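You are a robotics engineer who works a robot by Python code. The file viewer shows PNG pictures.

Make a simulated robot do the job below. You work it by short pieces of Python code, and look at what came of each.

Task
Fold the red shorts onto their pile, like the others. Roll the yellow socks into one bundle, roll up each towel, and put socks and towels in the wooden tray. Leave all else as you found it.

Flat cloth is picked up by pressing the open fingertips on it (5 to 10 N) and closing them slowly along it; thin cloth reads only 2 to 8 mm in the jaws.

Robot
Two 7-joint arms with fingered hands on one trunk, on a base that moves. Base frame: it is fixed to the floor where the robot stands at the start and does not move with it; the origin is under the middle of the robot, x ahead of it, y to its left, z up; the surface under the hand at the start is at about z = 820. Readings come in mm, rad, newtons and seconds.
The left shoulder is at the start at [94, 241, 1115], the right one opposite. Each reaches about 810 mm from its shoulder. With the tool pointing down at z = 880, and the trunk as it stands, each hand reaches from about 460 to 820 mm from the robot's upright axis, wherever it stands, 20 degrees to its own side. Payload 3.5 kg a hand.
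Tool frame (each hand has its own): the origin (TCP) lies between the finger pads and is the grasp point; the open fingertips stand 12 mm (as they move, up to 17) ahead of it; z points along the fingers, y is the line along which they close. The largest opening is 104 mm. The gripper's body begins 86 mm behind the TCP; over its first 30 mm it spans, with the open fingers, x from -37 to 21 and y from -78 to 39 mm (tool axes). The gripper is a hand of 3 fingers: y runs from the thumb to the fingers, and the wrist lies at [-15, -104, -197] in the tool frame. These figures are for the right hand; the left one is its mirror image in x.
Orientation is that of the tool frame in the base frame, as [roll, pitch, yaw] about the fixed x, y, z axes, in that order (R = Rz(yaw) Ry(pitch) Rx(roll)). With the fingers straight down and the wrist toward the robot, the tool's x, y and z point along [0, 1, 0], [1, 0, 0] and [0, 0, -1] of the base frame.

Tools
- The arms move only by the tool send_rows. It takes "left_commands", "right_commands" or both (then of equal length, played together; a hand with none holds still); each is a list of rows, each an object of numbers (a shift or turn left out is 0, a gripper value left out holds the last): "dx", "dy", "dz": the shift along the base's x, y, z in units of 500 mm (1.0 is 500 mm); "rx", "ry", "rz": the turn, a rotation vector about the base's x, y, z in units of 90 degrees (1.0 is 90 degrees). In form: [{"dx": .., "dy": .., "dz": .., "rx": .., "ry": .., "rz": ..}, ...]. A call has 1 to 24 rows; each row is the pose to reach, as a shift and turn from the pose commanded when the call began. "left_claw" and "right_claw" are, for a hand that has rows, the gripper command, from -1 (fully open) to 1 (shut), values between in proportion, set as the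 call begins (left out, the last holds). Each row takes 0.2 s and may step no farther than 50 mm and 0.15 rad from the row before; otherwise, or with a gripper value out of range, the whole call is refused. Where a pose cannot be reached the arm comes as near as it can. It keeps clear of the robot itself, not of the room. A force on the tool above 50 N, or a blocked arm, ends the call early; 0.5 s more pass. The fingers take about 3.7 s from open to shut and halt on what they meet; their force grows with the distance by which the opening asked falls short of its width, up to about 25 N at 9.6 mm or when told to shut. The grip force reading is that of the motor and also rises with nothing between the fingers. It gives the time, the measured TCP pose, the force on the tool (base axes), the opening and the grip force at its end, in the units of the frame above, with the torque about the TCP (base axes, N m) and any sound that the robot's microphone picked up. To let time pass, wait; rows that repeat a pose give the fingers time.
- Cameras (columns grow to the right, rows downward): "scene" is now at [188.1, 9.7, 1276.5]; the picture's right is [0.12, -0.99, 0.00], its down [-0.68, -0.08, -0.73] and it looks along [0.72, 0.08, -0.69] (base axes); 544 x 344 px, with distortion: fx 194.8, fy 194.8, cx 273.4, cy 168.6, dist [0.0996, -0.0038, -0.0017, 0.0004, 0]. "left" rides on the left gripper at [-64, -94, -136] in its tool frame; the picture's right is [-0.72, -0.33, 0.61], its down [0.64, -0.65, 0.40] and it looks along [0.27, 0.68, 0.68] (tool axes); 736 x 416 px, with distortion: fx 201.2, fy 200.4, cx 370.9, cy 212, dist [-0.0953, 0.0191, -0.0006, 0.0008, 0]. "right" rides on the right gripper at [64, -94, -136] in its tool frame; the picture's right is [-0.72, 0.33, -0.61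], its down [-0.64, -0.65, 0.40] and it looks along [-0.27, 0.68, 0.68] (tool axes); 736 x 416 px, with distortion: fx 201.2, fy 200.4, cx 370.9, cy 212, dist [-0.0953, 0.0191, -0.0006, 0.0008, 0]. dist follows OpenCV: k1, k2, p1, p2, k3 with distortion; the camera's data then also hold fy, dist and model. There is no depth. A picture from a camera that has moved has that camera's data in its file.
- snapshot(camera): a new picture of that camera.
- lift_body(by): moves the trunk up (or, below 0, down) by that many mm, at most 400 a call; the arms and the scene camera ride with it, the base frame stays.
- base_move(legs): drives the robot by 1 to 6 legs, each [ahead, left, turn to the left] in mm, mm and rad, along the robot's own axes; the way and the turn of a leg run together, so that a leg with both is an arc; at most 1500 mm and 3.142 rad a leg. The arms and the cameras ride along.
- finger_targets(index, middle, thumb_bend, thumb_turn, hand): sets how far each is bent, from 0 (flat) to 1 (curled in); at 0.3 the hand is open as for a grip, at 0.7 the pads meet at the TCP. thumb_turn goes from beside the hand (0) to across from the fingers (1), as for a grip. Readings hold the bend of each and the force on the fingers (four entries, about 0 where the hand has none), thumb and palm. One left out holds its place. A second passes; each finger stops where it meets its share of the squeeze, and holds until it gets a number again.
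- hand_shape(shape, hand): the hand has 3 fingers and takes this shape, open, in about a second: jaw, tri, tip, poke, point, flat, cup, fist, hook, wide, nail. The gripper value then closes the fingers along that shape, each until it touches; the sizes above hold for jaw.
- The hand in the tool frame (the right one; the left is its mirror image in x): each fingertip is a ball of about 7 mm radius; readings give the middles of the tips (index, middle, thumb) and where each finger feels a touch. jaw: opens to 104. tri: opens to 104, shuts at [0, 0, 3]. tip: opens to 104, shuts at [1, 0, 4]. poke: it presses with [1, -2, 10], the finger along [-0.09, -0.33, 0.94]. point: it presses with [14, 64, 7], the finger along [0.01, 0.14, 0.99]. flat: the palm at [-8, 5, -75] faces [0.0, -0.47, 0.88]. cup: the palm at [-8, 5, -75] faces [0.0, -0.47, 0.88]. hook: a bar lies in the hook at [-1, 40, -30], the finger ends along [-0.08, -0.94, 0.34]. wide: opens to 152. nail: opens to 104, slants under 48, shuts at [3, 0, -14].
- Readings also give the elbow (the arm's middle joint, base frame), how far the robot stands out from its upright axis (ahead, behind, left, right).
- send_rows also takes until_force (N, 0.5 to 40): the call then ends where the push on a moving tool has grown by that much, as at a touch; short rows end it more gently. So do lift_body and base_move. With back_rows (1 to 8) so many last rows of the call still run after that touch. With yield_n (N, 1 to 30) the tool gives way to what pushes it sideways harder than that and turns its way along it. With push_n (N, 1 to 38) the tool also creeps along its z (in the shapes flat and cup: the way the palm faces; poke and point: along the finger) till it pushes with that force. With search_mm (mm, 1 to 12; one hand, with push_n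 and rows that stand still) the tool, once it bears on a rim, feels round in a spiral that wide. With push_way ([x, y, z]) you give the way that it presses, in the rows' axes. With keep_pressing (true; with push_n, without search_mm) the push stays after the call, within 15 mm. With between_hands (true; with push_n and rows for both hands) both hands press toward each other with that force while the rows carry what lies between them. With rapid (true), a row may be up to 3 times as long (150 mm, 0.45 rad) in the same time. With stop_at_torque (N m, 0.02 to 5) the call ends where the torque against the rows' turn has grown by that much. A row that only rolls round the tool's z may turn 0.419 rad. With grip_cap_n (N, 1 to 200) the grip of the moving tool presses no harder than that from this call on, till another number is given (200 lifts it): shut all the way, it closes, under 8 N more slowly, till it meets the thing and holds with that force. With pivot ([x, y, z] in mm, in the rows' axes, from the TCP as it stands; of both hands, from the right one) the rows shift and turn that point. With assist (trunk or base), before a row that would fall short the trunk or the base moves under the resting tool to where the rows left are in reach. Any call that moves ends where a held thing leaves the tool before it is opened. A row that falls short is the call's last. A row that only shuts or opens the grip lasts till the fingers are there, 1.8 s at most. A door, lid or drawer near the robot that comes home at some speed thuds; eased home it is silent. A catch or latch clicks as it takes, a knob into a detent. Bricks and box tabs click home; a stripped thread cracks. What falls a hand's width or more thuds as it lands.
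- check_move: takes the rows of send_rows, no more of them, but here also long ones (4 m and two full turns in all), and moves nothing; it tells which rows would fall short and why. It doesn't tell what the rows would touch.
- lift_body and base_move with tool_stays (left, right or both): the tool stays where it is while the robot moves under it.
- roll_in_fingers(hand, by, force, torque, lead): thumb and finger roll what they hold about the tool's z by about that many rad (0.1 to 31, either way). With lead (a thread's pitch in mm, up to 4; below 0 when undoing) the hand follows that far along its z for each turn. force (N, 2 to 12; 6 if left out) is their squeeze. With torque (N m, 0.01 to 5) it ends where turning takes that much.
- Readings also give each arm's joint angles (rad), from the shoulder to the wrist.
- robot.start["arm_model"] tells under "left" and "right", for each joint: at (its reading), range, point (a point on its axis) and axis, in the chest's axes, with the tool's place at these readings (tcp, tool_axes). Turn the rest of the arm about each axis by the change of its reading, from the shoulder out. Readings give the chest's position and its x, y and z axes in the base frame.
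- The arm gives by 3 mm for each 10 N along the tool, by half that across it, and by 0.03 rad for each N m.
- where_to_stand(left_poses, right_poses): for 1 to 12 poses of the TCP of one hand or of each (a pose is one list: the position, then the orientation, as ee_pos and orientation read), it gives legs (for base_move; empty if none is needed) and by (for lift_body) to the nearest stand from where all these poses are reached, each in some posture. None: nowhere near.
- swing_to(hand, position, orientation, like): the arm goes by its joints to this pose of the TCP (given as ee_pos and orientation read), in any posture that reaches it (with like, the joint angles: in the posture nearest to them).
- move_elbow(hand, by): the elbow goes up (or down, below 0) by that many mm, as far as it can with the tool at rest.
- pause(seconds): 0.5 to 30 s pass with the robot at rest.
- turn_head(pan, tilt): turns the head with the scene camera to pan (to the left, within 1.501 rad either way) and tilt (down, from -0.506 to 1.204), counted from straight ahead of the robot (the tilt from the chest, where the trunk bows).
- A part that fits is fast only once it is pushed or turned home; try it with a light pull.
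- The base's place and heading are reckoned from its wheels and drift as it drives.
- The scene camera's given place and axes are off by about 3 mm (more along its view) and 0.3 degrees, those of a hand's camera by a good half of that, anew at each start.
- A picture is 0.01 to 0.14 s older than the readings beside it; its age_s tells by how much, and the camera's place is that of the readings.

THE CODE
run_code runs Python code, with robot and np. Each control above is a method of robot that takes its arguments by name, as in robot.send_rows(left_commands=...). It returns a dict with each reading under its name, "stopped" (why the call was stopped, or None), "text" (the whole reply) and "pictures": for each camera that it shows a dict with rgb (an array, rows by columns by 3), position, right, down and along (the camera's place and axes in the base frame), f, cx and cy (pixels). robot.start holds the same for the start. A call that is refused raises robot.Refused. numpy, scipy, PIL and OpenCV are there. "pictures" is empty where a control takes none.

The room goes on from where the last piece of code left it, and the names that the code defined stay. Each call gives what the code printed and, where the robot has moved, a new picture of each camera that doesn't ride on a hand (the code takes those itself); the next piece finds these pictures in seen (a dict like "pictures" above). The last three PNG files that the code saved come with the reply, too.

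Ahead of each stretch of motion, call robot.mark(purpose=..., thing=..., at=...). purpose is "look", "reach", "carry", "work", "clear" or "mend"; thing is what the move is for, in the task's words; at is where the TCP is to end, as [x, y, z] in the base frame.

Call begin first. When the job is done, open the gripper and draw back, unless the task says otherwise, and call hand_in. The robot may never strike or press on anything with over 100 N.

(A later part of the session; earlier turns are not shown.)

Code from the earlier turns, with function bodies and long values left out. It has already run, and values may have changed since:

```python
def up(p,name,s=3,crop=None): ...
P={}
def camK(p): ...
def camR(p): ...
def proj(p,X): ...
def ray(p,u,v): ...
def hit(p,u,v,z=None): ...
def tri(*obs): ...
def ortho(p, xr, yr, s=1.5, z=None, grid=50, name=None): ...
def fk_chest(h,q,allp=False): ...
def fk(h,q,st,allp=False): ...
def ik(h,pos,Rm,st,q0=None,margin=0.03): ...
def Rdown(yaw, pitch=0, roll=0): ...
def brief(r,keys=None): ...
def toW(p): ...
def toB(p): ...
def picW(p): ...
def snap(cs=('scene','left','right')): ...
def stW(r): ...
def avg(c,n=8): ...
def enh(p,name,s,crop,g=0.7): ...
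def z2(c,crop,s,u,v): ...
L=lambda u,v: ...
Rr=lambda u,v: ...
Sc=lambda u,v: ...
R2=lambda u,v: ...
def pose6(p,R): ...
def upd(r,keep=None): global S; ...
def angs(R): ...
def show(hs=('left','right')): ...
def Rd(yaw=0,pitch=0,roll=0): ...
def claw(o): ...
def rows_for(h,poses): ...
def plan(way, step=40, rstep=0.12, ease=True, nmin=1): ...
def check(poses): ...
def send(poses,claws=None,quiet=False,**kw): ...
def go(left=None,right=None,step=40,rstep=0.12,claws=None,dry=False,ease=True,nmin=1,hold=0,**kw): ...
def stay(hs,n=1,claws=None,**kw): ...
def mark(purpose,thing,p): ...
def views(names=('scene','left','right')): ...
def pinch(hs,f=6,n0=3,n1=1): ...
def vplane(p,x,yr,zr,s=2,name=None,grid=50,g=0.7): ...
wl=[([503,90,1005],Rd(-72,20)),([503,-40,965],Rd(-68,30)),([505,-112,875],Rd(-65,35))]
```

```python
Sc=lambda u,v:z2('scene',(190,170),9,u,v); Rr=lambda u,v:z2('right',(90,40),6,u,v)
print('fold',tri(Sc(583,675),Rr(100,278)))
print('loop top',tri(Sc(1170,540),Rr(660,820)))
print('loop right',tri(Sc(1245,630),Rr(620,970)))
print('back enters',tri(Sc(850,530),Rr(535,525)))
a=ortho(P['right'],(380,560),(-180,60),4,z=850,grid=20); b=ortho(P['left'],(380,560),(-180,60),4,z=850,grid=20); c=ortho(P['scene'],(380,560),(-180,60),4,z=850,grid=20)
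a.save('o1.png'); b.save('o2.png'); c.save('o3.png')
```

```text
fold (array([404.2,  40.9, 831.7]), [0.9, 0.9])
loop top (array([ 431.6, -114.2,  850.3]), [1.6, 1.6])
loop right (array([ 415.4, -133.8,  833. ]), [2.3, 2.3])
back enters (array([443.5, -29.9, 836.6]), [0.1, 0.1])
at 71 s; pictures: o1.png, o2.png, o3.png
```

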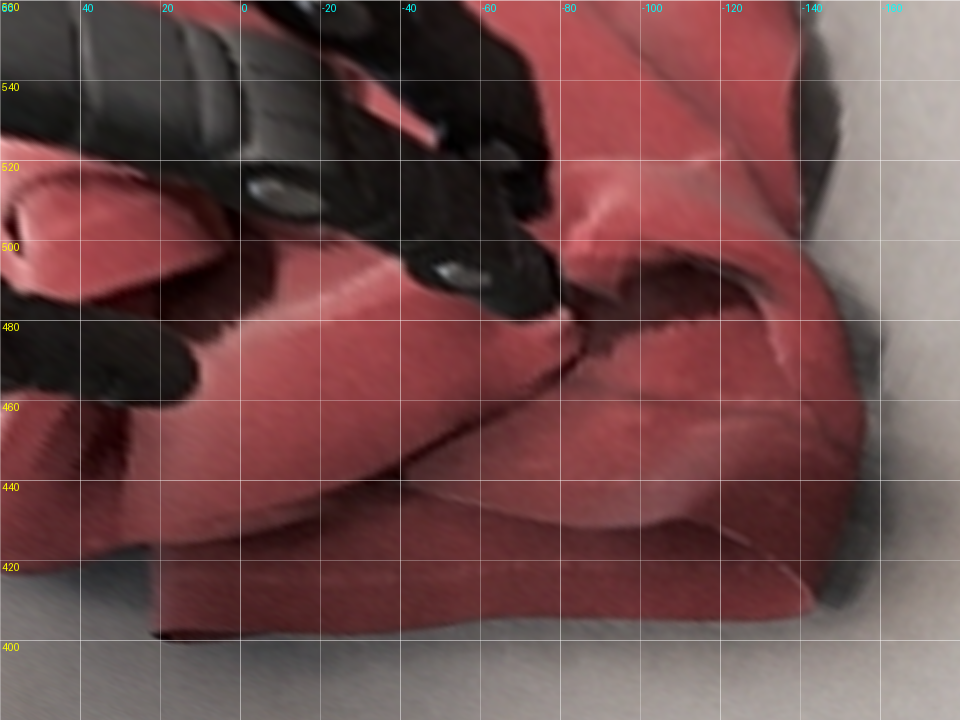

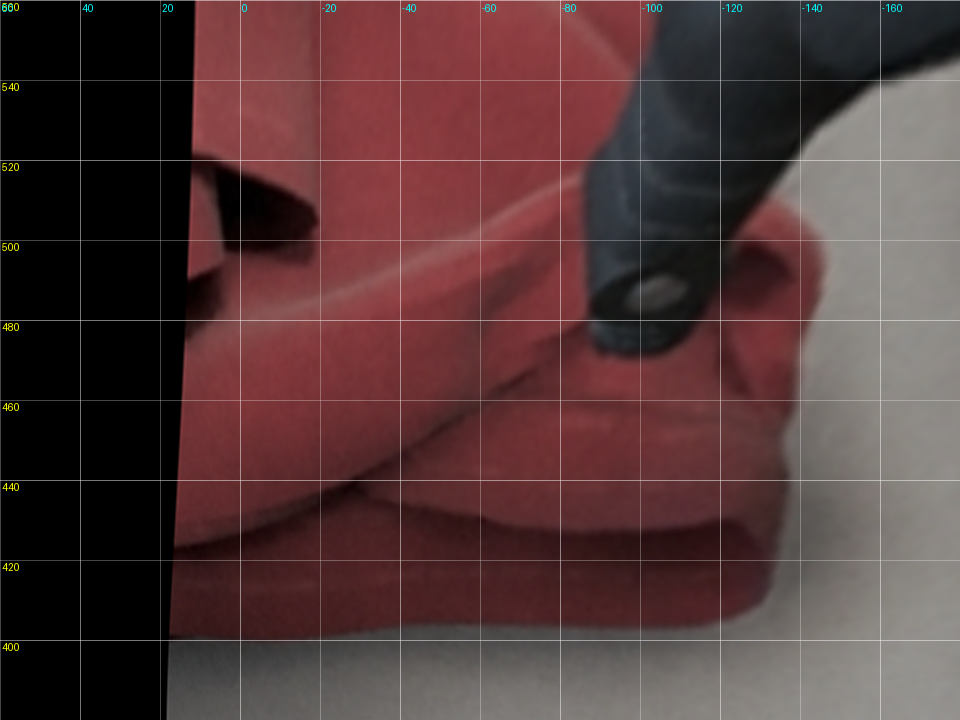

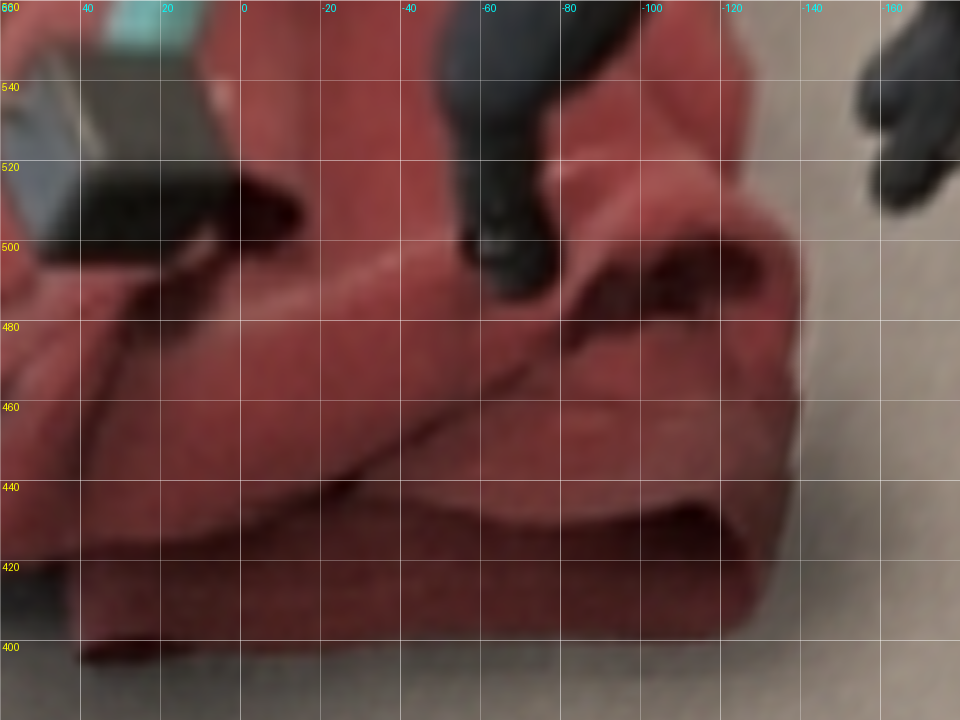

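```python
go(left=[([438,-128,880],Rd(-88,0)),([437,-130,852],Rd(-90,0))],claws={'left':36},step=25,quiet=True)
go(left=[([437,-130,826],None)],step=5,ease=False,until_force=4)
snap(); up(P['left'],'o1.png',2)
pinch(['left'])
go(left=[([438,-125,870],None),([445,-60,950],Rd(-80,0))],step=25)
snap(); up(P['left'],'o2.png',2); up(P['right'],'o3.png',2)
```

```text
t 74.3 stopped stopped in row 5 (left hand): the force on the tool changed by as much as was asked; the commanded pose now lies on the row's line, as far along as the tool got base [ 0.05 -0.3   0.  ] chest [  73.   -4. 1120.] {}
  left [ 436.2 -129.6  835.5] ypr [-90.  -0.  -0.] F [ 1.  -0.6  1.9] open 37.2 grip 0.2 ff [0.1, 0.0, 0.0, 0.0, 0.0, 0.1]
  >> left joints allow a turn about the tool's z of: [1.222, -2.269]
  >> stopped in row 5 (left hand): the force on the tool changed by as much as was asked; the commanded pose now lies on the row's line, as far along as the tool got
t 77.6 stopped None base [-0.05 -0.31  0.  ] chest [  72.   -3. 1120.] {}
  left [ 436.4 -129.7  835. ] ypr [-90.  -0.  -0.] F [ 0.8 -0.2  5.6] open 0.0 grip 25.1 ff [0.0, 0.0, 0.0, 0.0, 0.0, 0.0]
  >> left joints allow a turn about the tool's z of: [1.222, -2.269]
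t 79.4 stopped None base [-0.05 -0.31  0.  ] chest [  73.   -4. 1120.] {}
  left [444.6 -60.  948.2] ypr [-80.  -0.   0.] F [ 1.  -0.2  0. ] open 0.0 grip 24.8 ff [0.1, 0.1, 0.1, 0.0, 0.1, 0.0]
  >> left joints allow a turn about the tool's z of: [2.269, -3.142]
at 80 s; pictures: scene, o1.png, o2.png, o3.png
```

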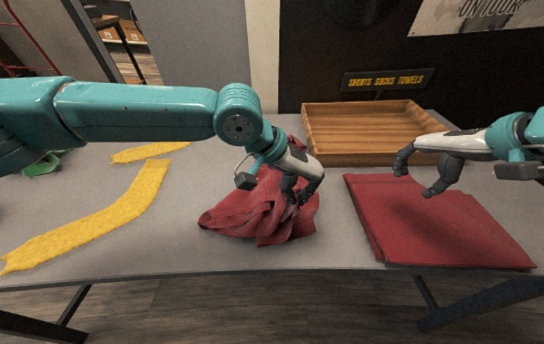

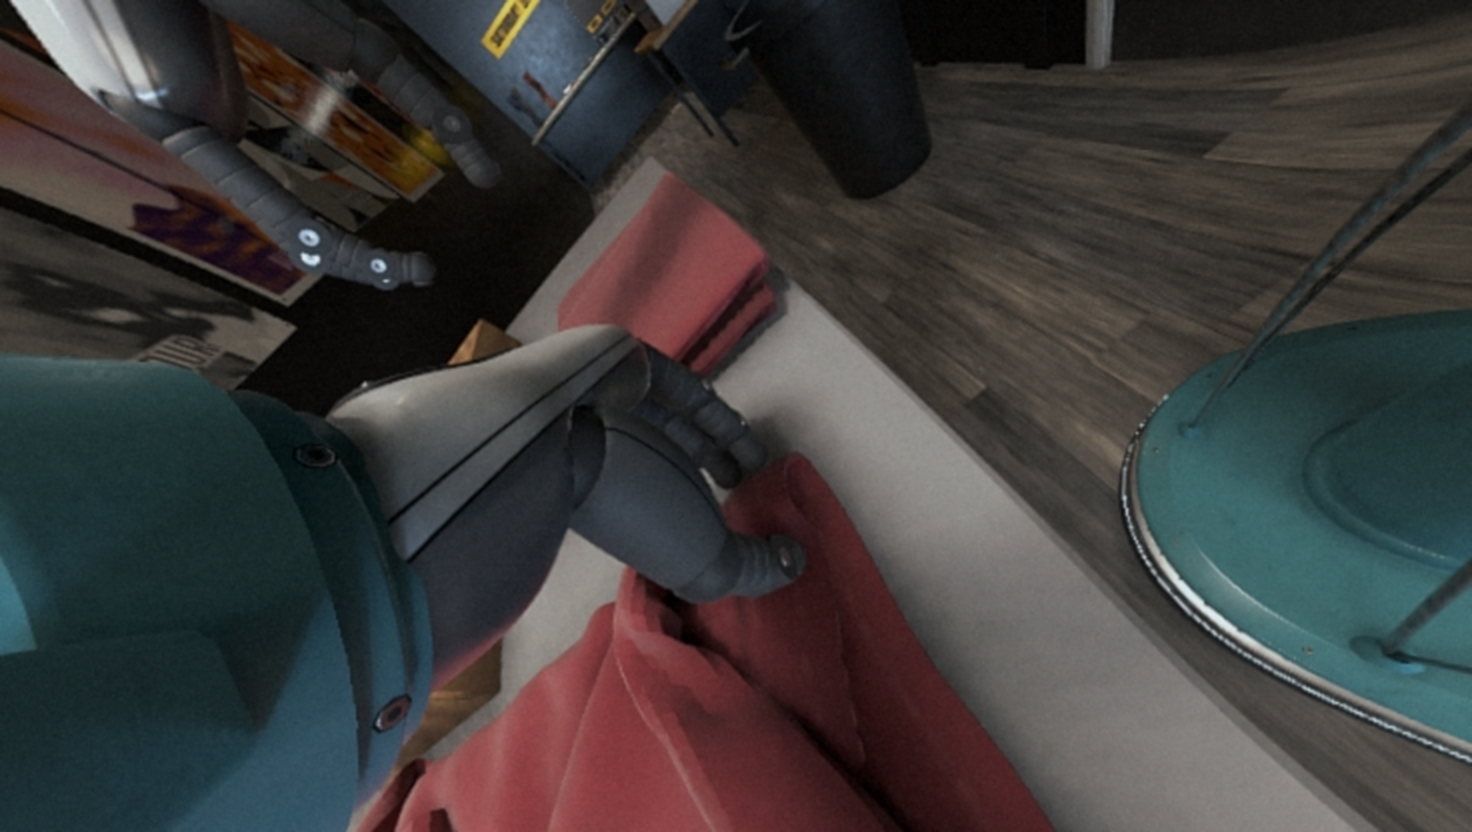

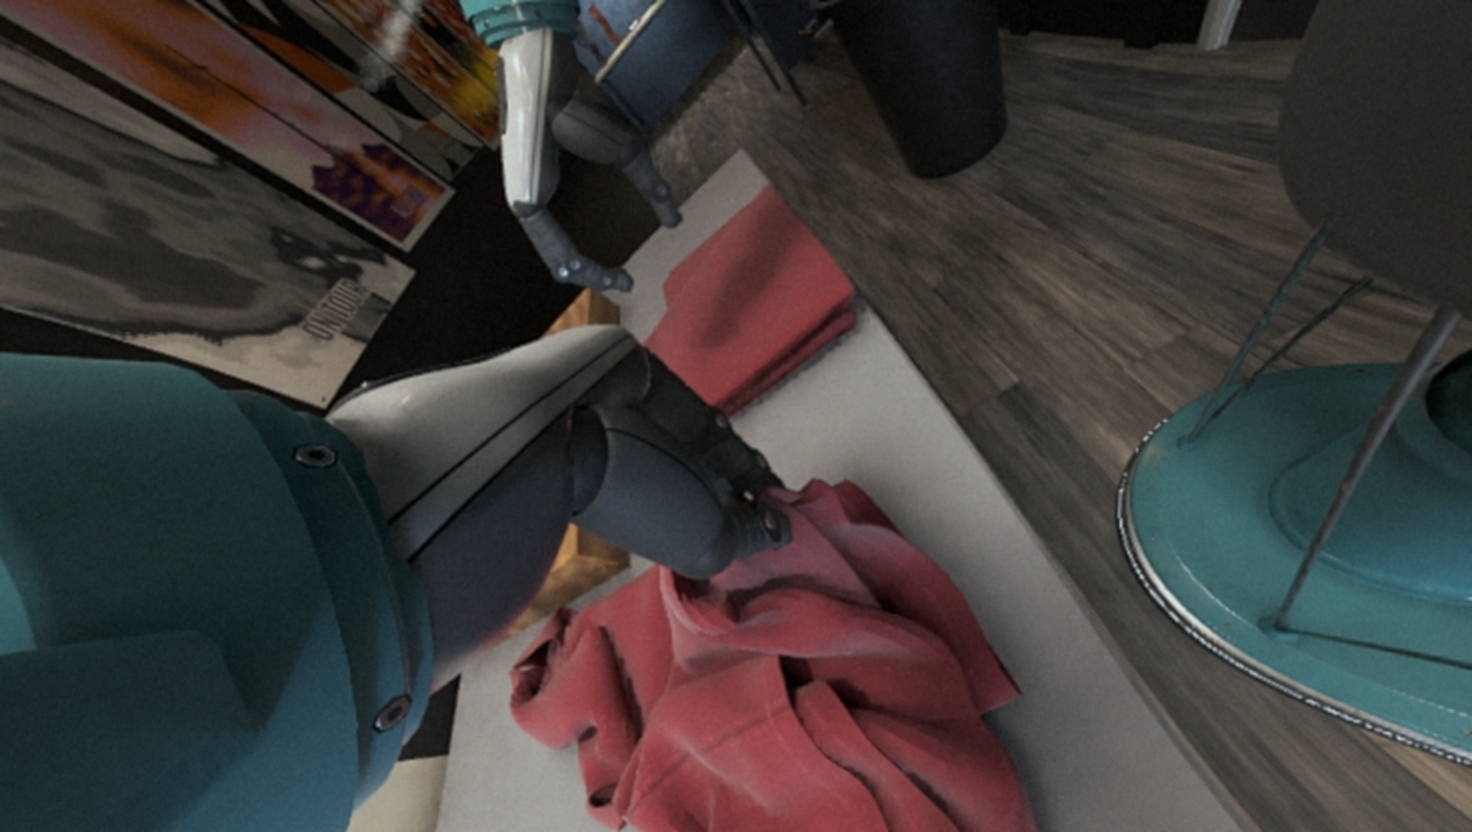

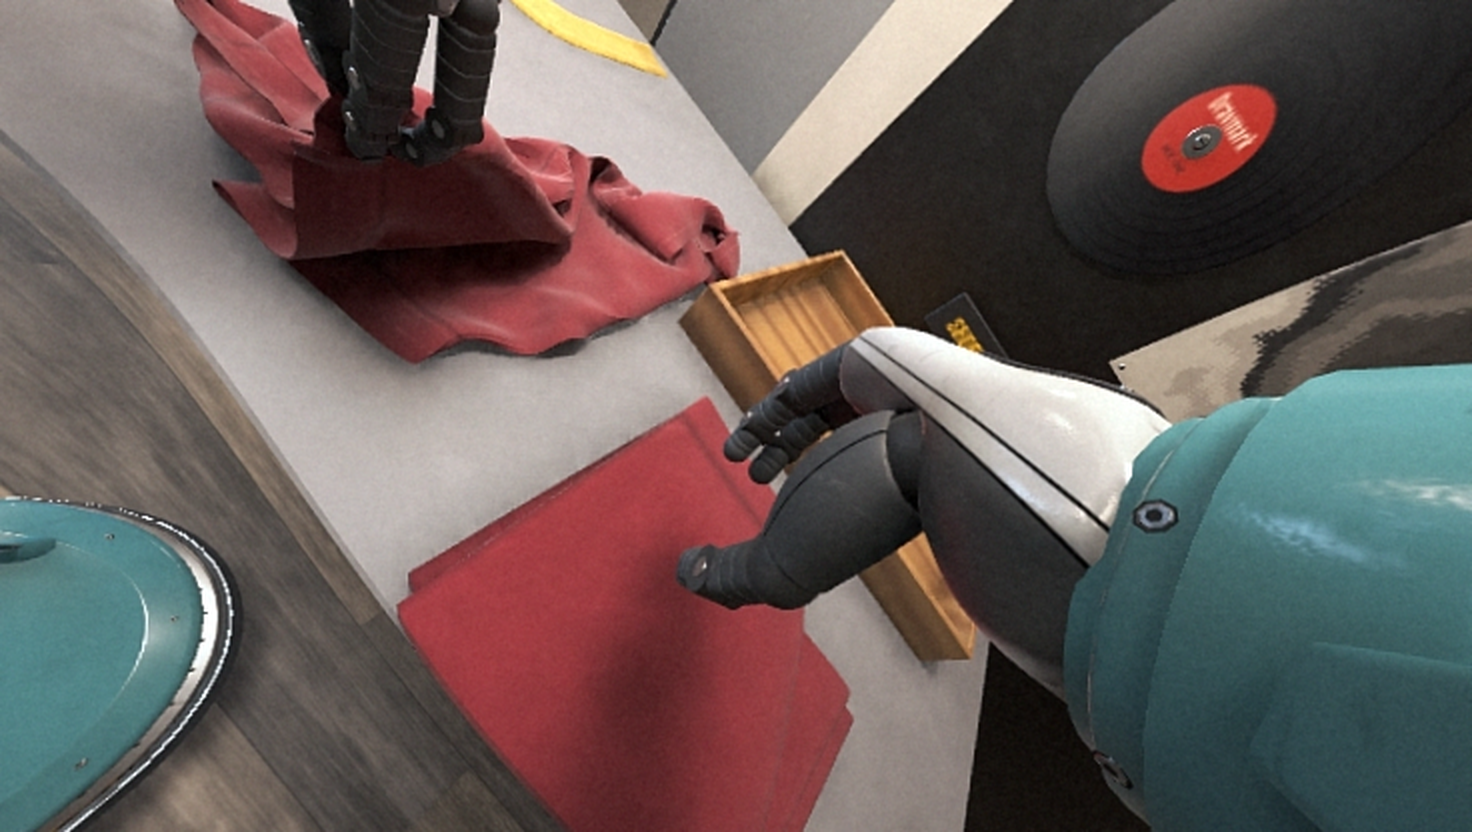

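```python
print(hit(P['right'],415/2,362/2,828),hit(P['right'],455/2,340/2,828),hit(P['scene'],316,232,828))
mark('reach','the red shorts',[450,-92,836])
go(left=[([445,70,1000],Rd(-65,0)),([440,200,960],Rd(-55,0))],right=[([455,-170,945],Rd(55,0)),([450,-100,890],Rd(80,0))],claws={'right':38},step=35)
snap()
ortho(P['right'],(380,560),(-180,60),4,z=828,grid=20,name='o1.png'); up(P['right'],'o2.png',2)
```

```text
[ 441.2966039  -112.14345954  828.        ] [ 471.66695976 -104.10695234  828.        ] [ 439.35258953 -109.52548386  828.        ]
t 82.7 stopped None base [-0.05 -0.31  0.  ] chest [  72.   -4. 1121.] {}
  left [439.5 200.6 957.1] ypr [-55.  -0.   0.] F [ 1.3 -1.  -0.6] open 0.0 grip 25.0 ff [0.1, 0.0, 0.0, 0.0, 0.0, 0.0]
  right [ 450.8 -100.9  887.5] ypr [79. -0.  0.] F [-0.5  0.   0.3] open 38.1 grip 0.1 ff [0.0, 0.0, 0.1, 0.0, 0.1, 0.1]
  >> left joints allow a turn about the tool's z of: [3.316, -2.618]
  >> right joints allow a turn about the tool's z of: [2.793, -2.967]
at 83 s; pictures: scene, o1.png, o2.png
```

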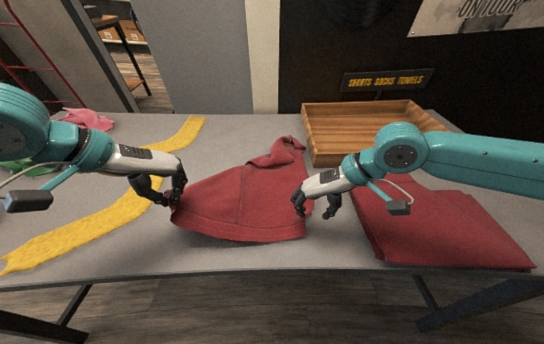

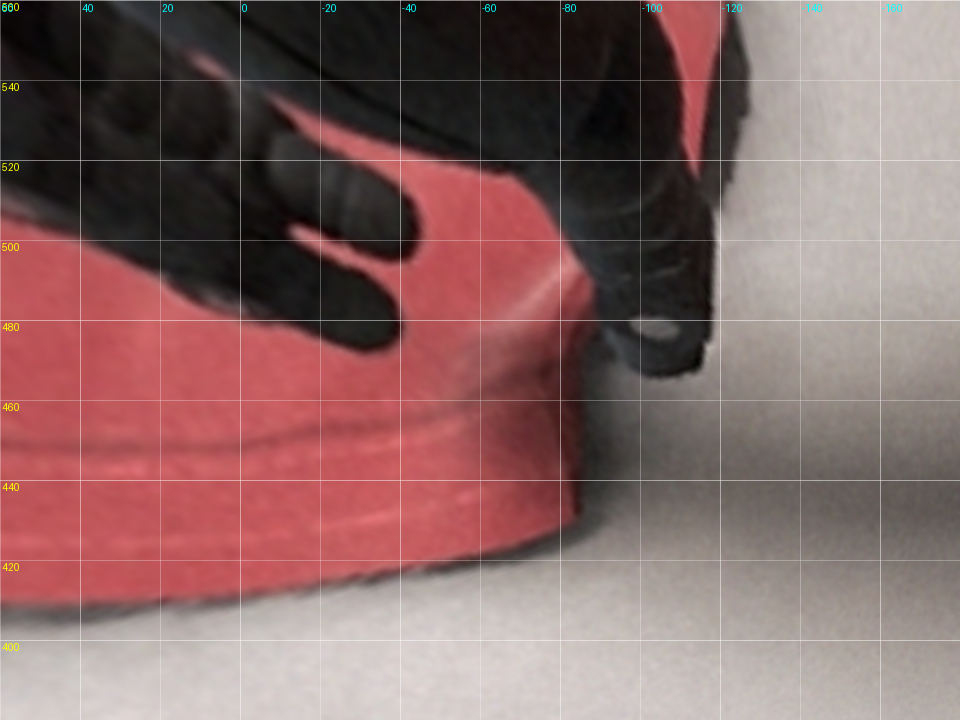

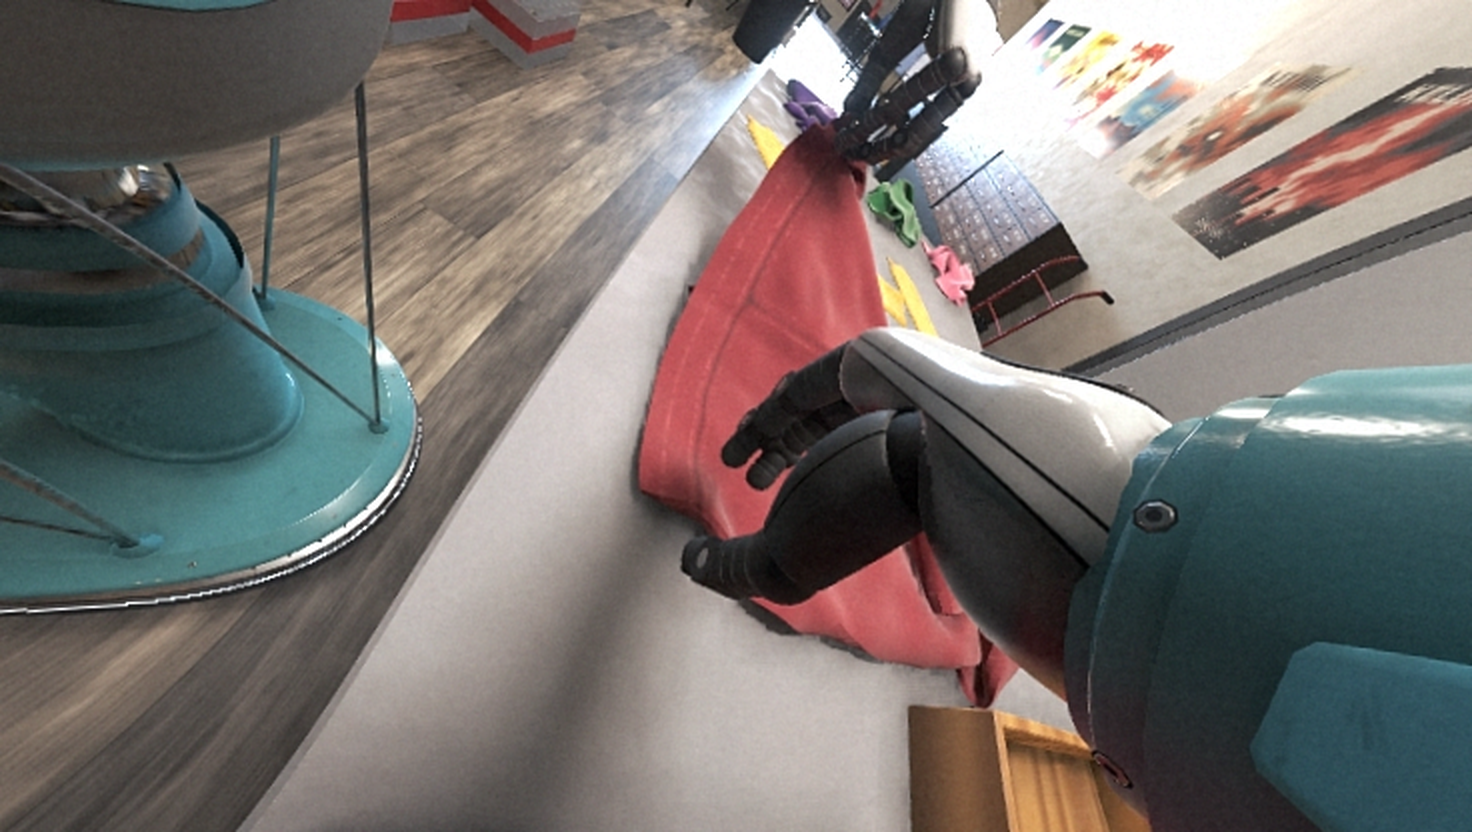

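```python
go(right=[([447,-77,848],Rd(86,0))],left=[([440,185,945],None)],step=25,quiet=True)
go(right=[([447,-77,826],None)],step=5,ease=False,until_force=4,quiet=True)
pinch(['right'])
mark('work','the red shorts',[520,-95,1330])
go(right=[([450,-80,880],None),([470,-90,1000],Rd(70,5))],left=[([445,195,960],None),([470,215,1000],Rd(-70,5))],step=25)
views()
```

```text
t 88.4 stopped None base [ 0.05 -0.3   0.  ] chest [  72.   -4. 1121.] {}
  right [448.4 -77.5 834.5] ypr [85.  0.  0.] F [-0.1  1.4  5.9] open 0.0 grip 25.1 ff [0.0, 0.0, 0.0, 0.0, 0.0, 0.1]
  >> right joints allow a turn about the tool's z of: [2.793, -2.967]
t 90.6 stopped None base [ 0.05 -0.3   0.  ] chest [  72.   -4. 1121.] {}
  left [469.8 215.1 998.3] ypr [-71.   5.  -0.] F [ 0.8 -2.5 -0.7] open 0.0 grip 24.9 ff [0.0, 0.1, 0.0, 0.0, 0.0, 0.0]
  right [469.6 -90.3 997. ] ypr [70.  5.  0.] F [ 0.1  1.7 -1. ] open 0.0 grip 24.9 ff [0.1, 0.0, 0.0, 0.0, 0.0, 0.0]
  >> left joints allow a turn about the tool's z of: [2.793, -3.491]
  >> right joints allow a turn about the tool's z of: [3.491, -2.967]
at 91 s; pictures: scene, o1.png, o2.png, o3.png
```

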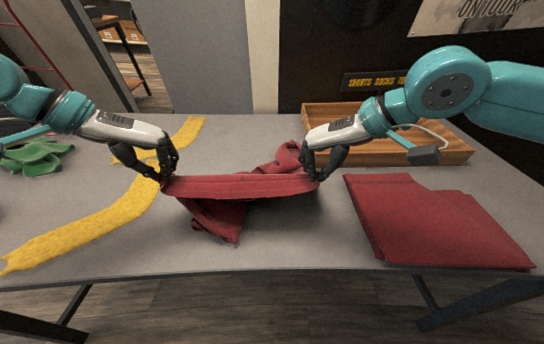

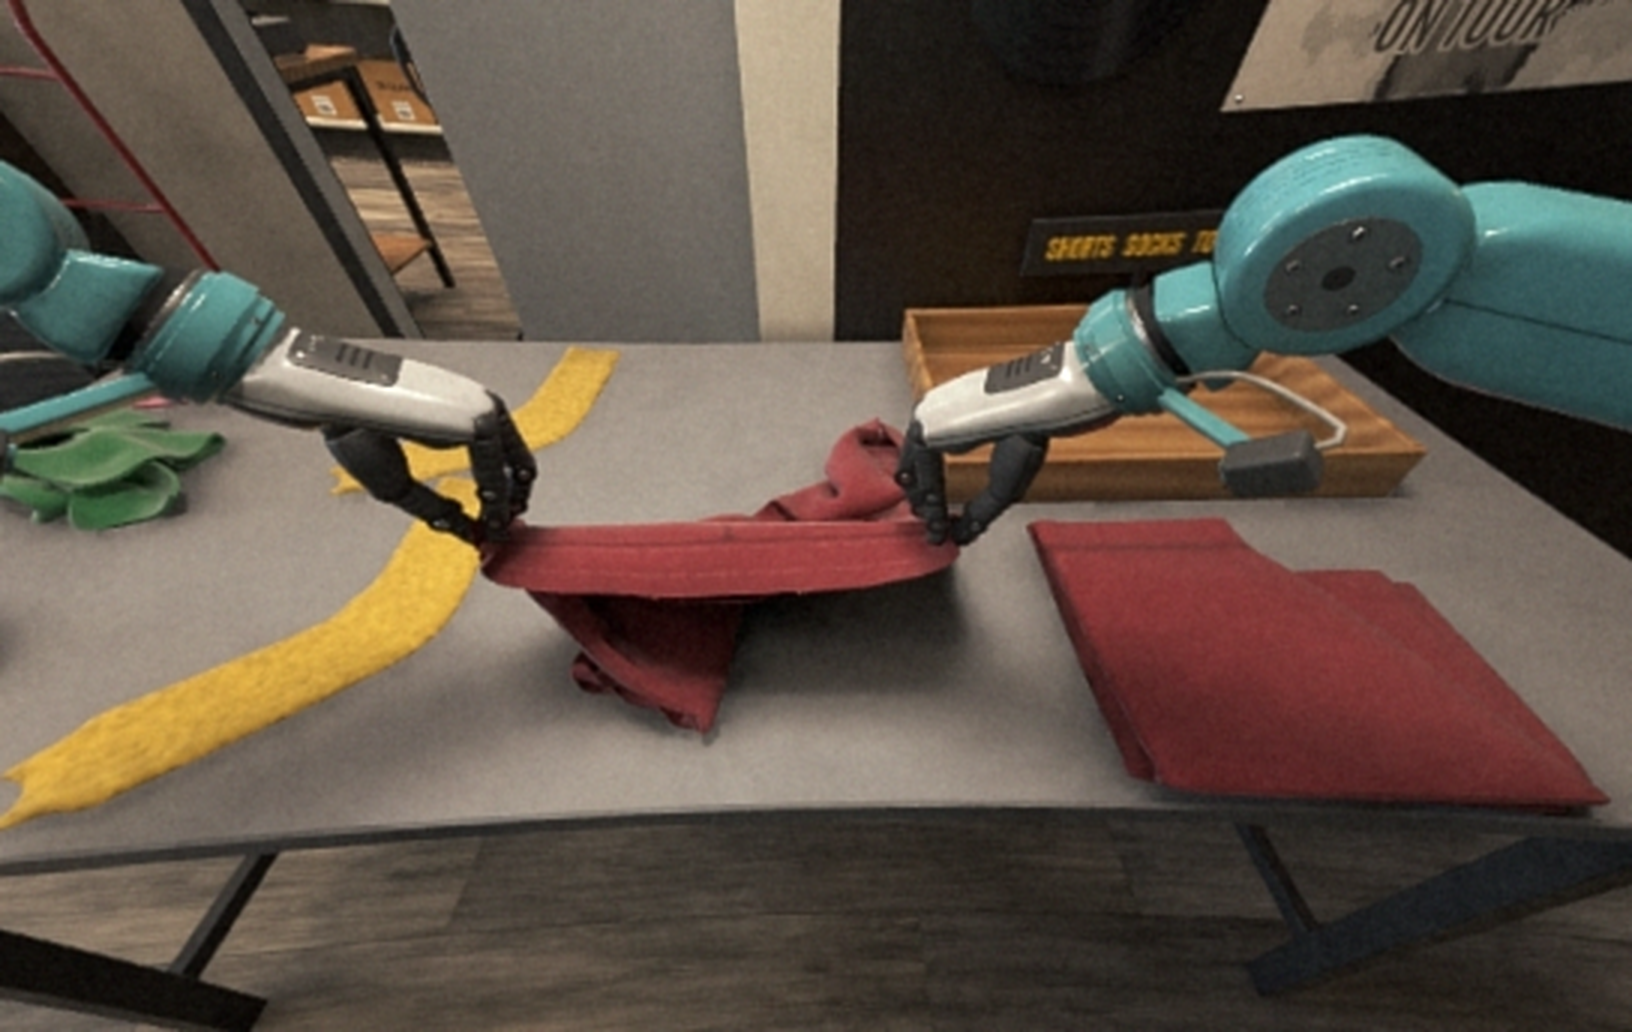

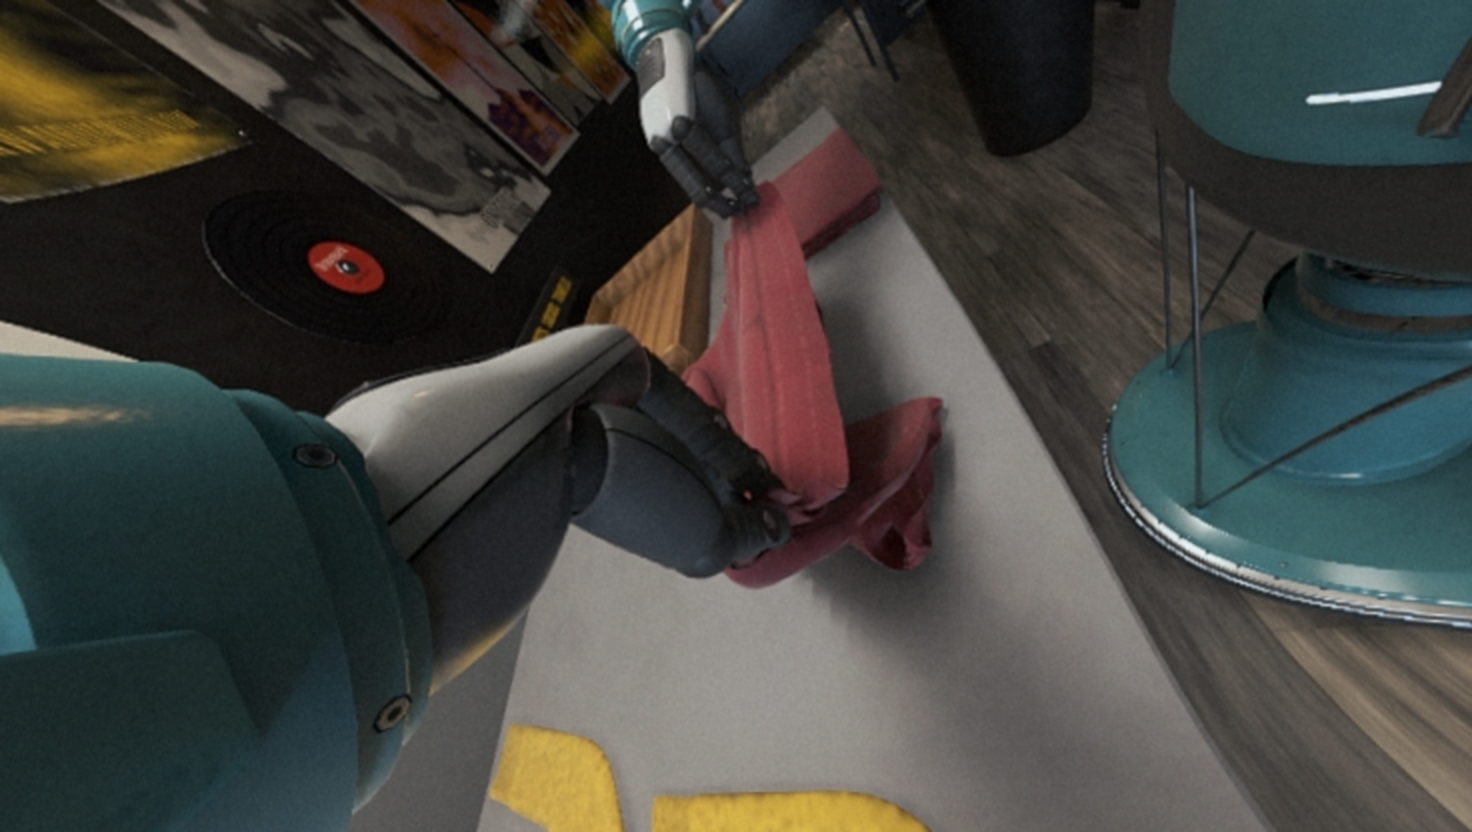

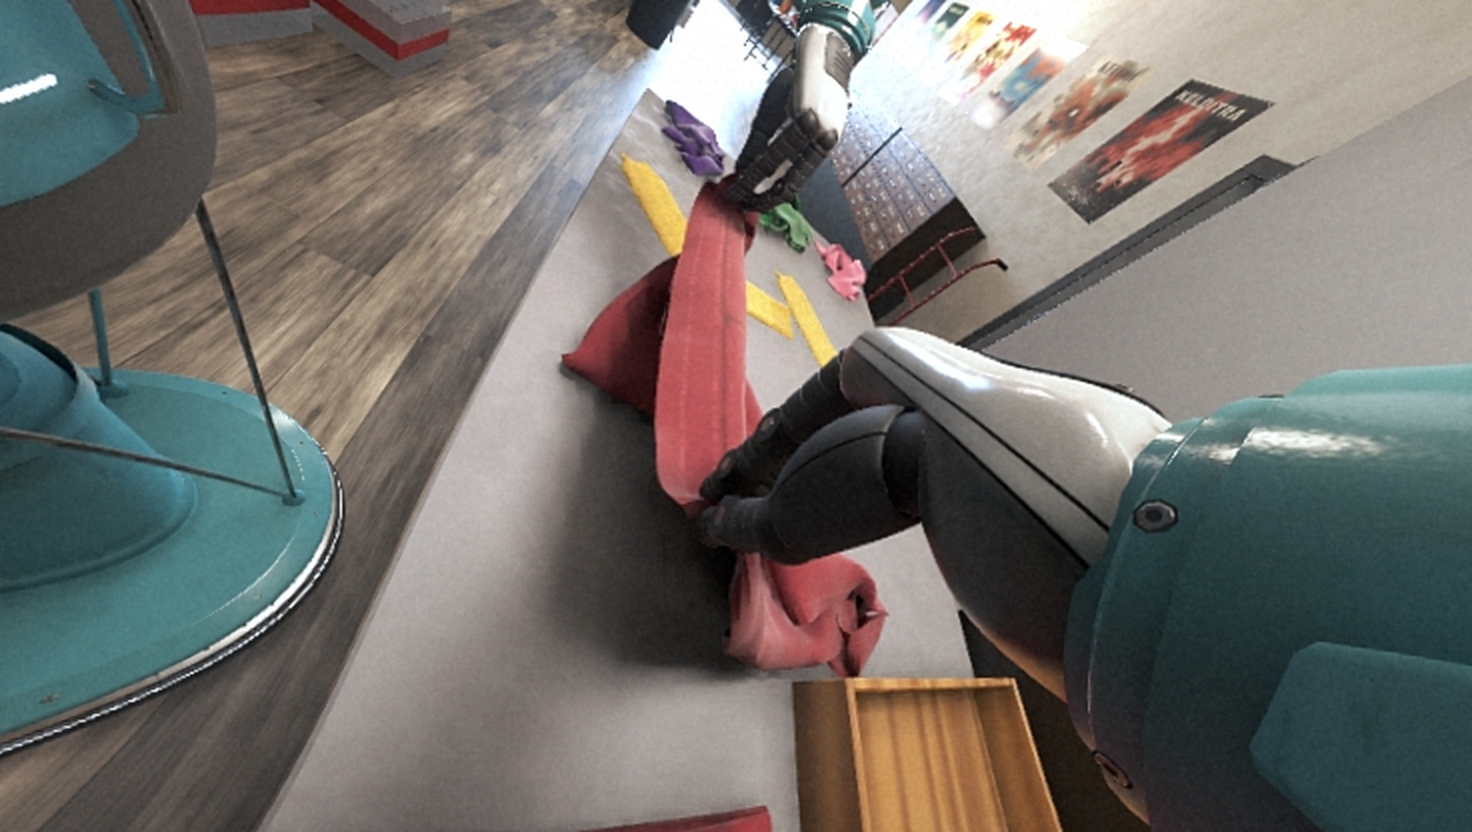

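```python
wl=[([530,220,1150],Rd(-40,15,-35)),([560,222,1320],Rd(-15,20,-65))]; wr=[([530,-85,1150],Rd(40,15,35)),([560,-88,1320],Rd(15,20,65))]
go(left=wl,right=wr,step=35,dry=True)
_=go(left=wl+[([740,222,1300],Rd(-10,45,-65))],right=wr+[([740,-88,1300],Rd(10,45,65))],step=35,dry=True)
```

```text
13 rows: every row is in reach
left fingertips at the last pose, as now bent (base frame): [[1078.0, -288.0, 1322.0], [1074.0, -281.0, 1307.0], [1069.0, -297.0, 1311.0]]
right fingertips at the last pose, as now bent (base frame): [[1372.0, -337.0, 1322.0], [1378.0, -329.0, 1309.0], [1377.0, -347.0, 1311.0]]
18 rows: left hand would fall short: row 17, 18 (row 17: the arm is stretched; short by 19.0 mm and 0.052 rad; no clear posture reaches the last pose from here; it does with the base 100.0 mm ahead and 0.0 to the left; it does with the tool turned by [0.157, -0.035, 0.506] rad about the base axes; with assist the robot looks for a place from which the rows are in reach)
left fingertips at the last pose, as now bent (base frame): [[1107.0, -112.0, 1301.0], [1105.0, -99.0, 1290.0], [1102.0, -116.0, 1287.0]]
right fingertips at the last pose, as now bent (base frame): [[1402.0, -161.0, 1302.0], [1409.0, -149.0, 1293.0], [1406.0, -166.0, 1287.0]]
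at 91 s; pictures: scene
```

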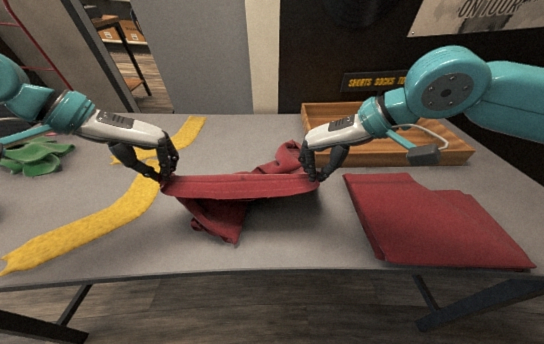

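```python
go(left=wl,right=wr,step=35,hold=3)
views()
vplane(P['scene'],560,(-300,400),(780,1330),2,'o1.png',g=0.55)
```

```text
t 94.3 stopped None base [-0.05 -0.31  0.  ] chest [  73.   -4. 1121.] {}
  left [ 559.6  221.8 1317.6] ypr [-15.  21. -65.] F [ 0.1 -1.3 -1.9] open 0.0 grip 25.1 ff [0.0, 0.0, 0.0, 0.1, 0.1, 0.1]
  right [ 559.7  -88.7 1317. ] ypr [15. 20. 65.] F [ 2.4 -1.  -0.9] open 0.0 grip 25.2 ff [0.1, 0.0, 0.1, 0.0, 0.0, 0.0]
  >> left joints allow a turn about the tool's z of: [1.222, -1.571]
  >> right joints allow a turn about the tool's z of: [1.745, -1.571]
at 95 s; pictures: scene, o2.png, o3.png, o1.png
```

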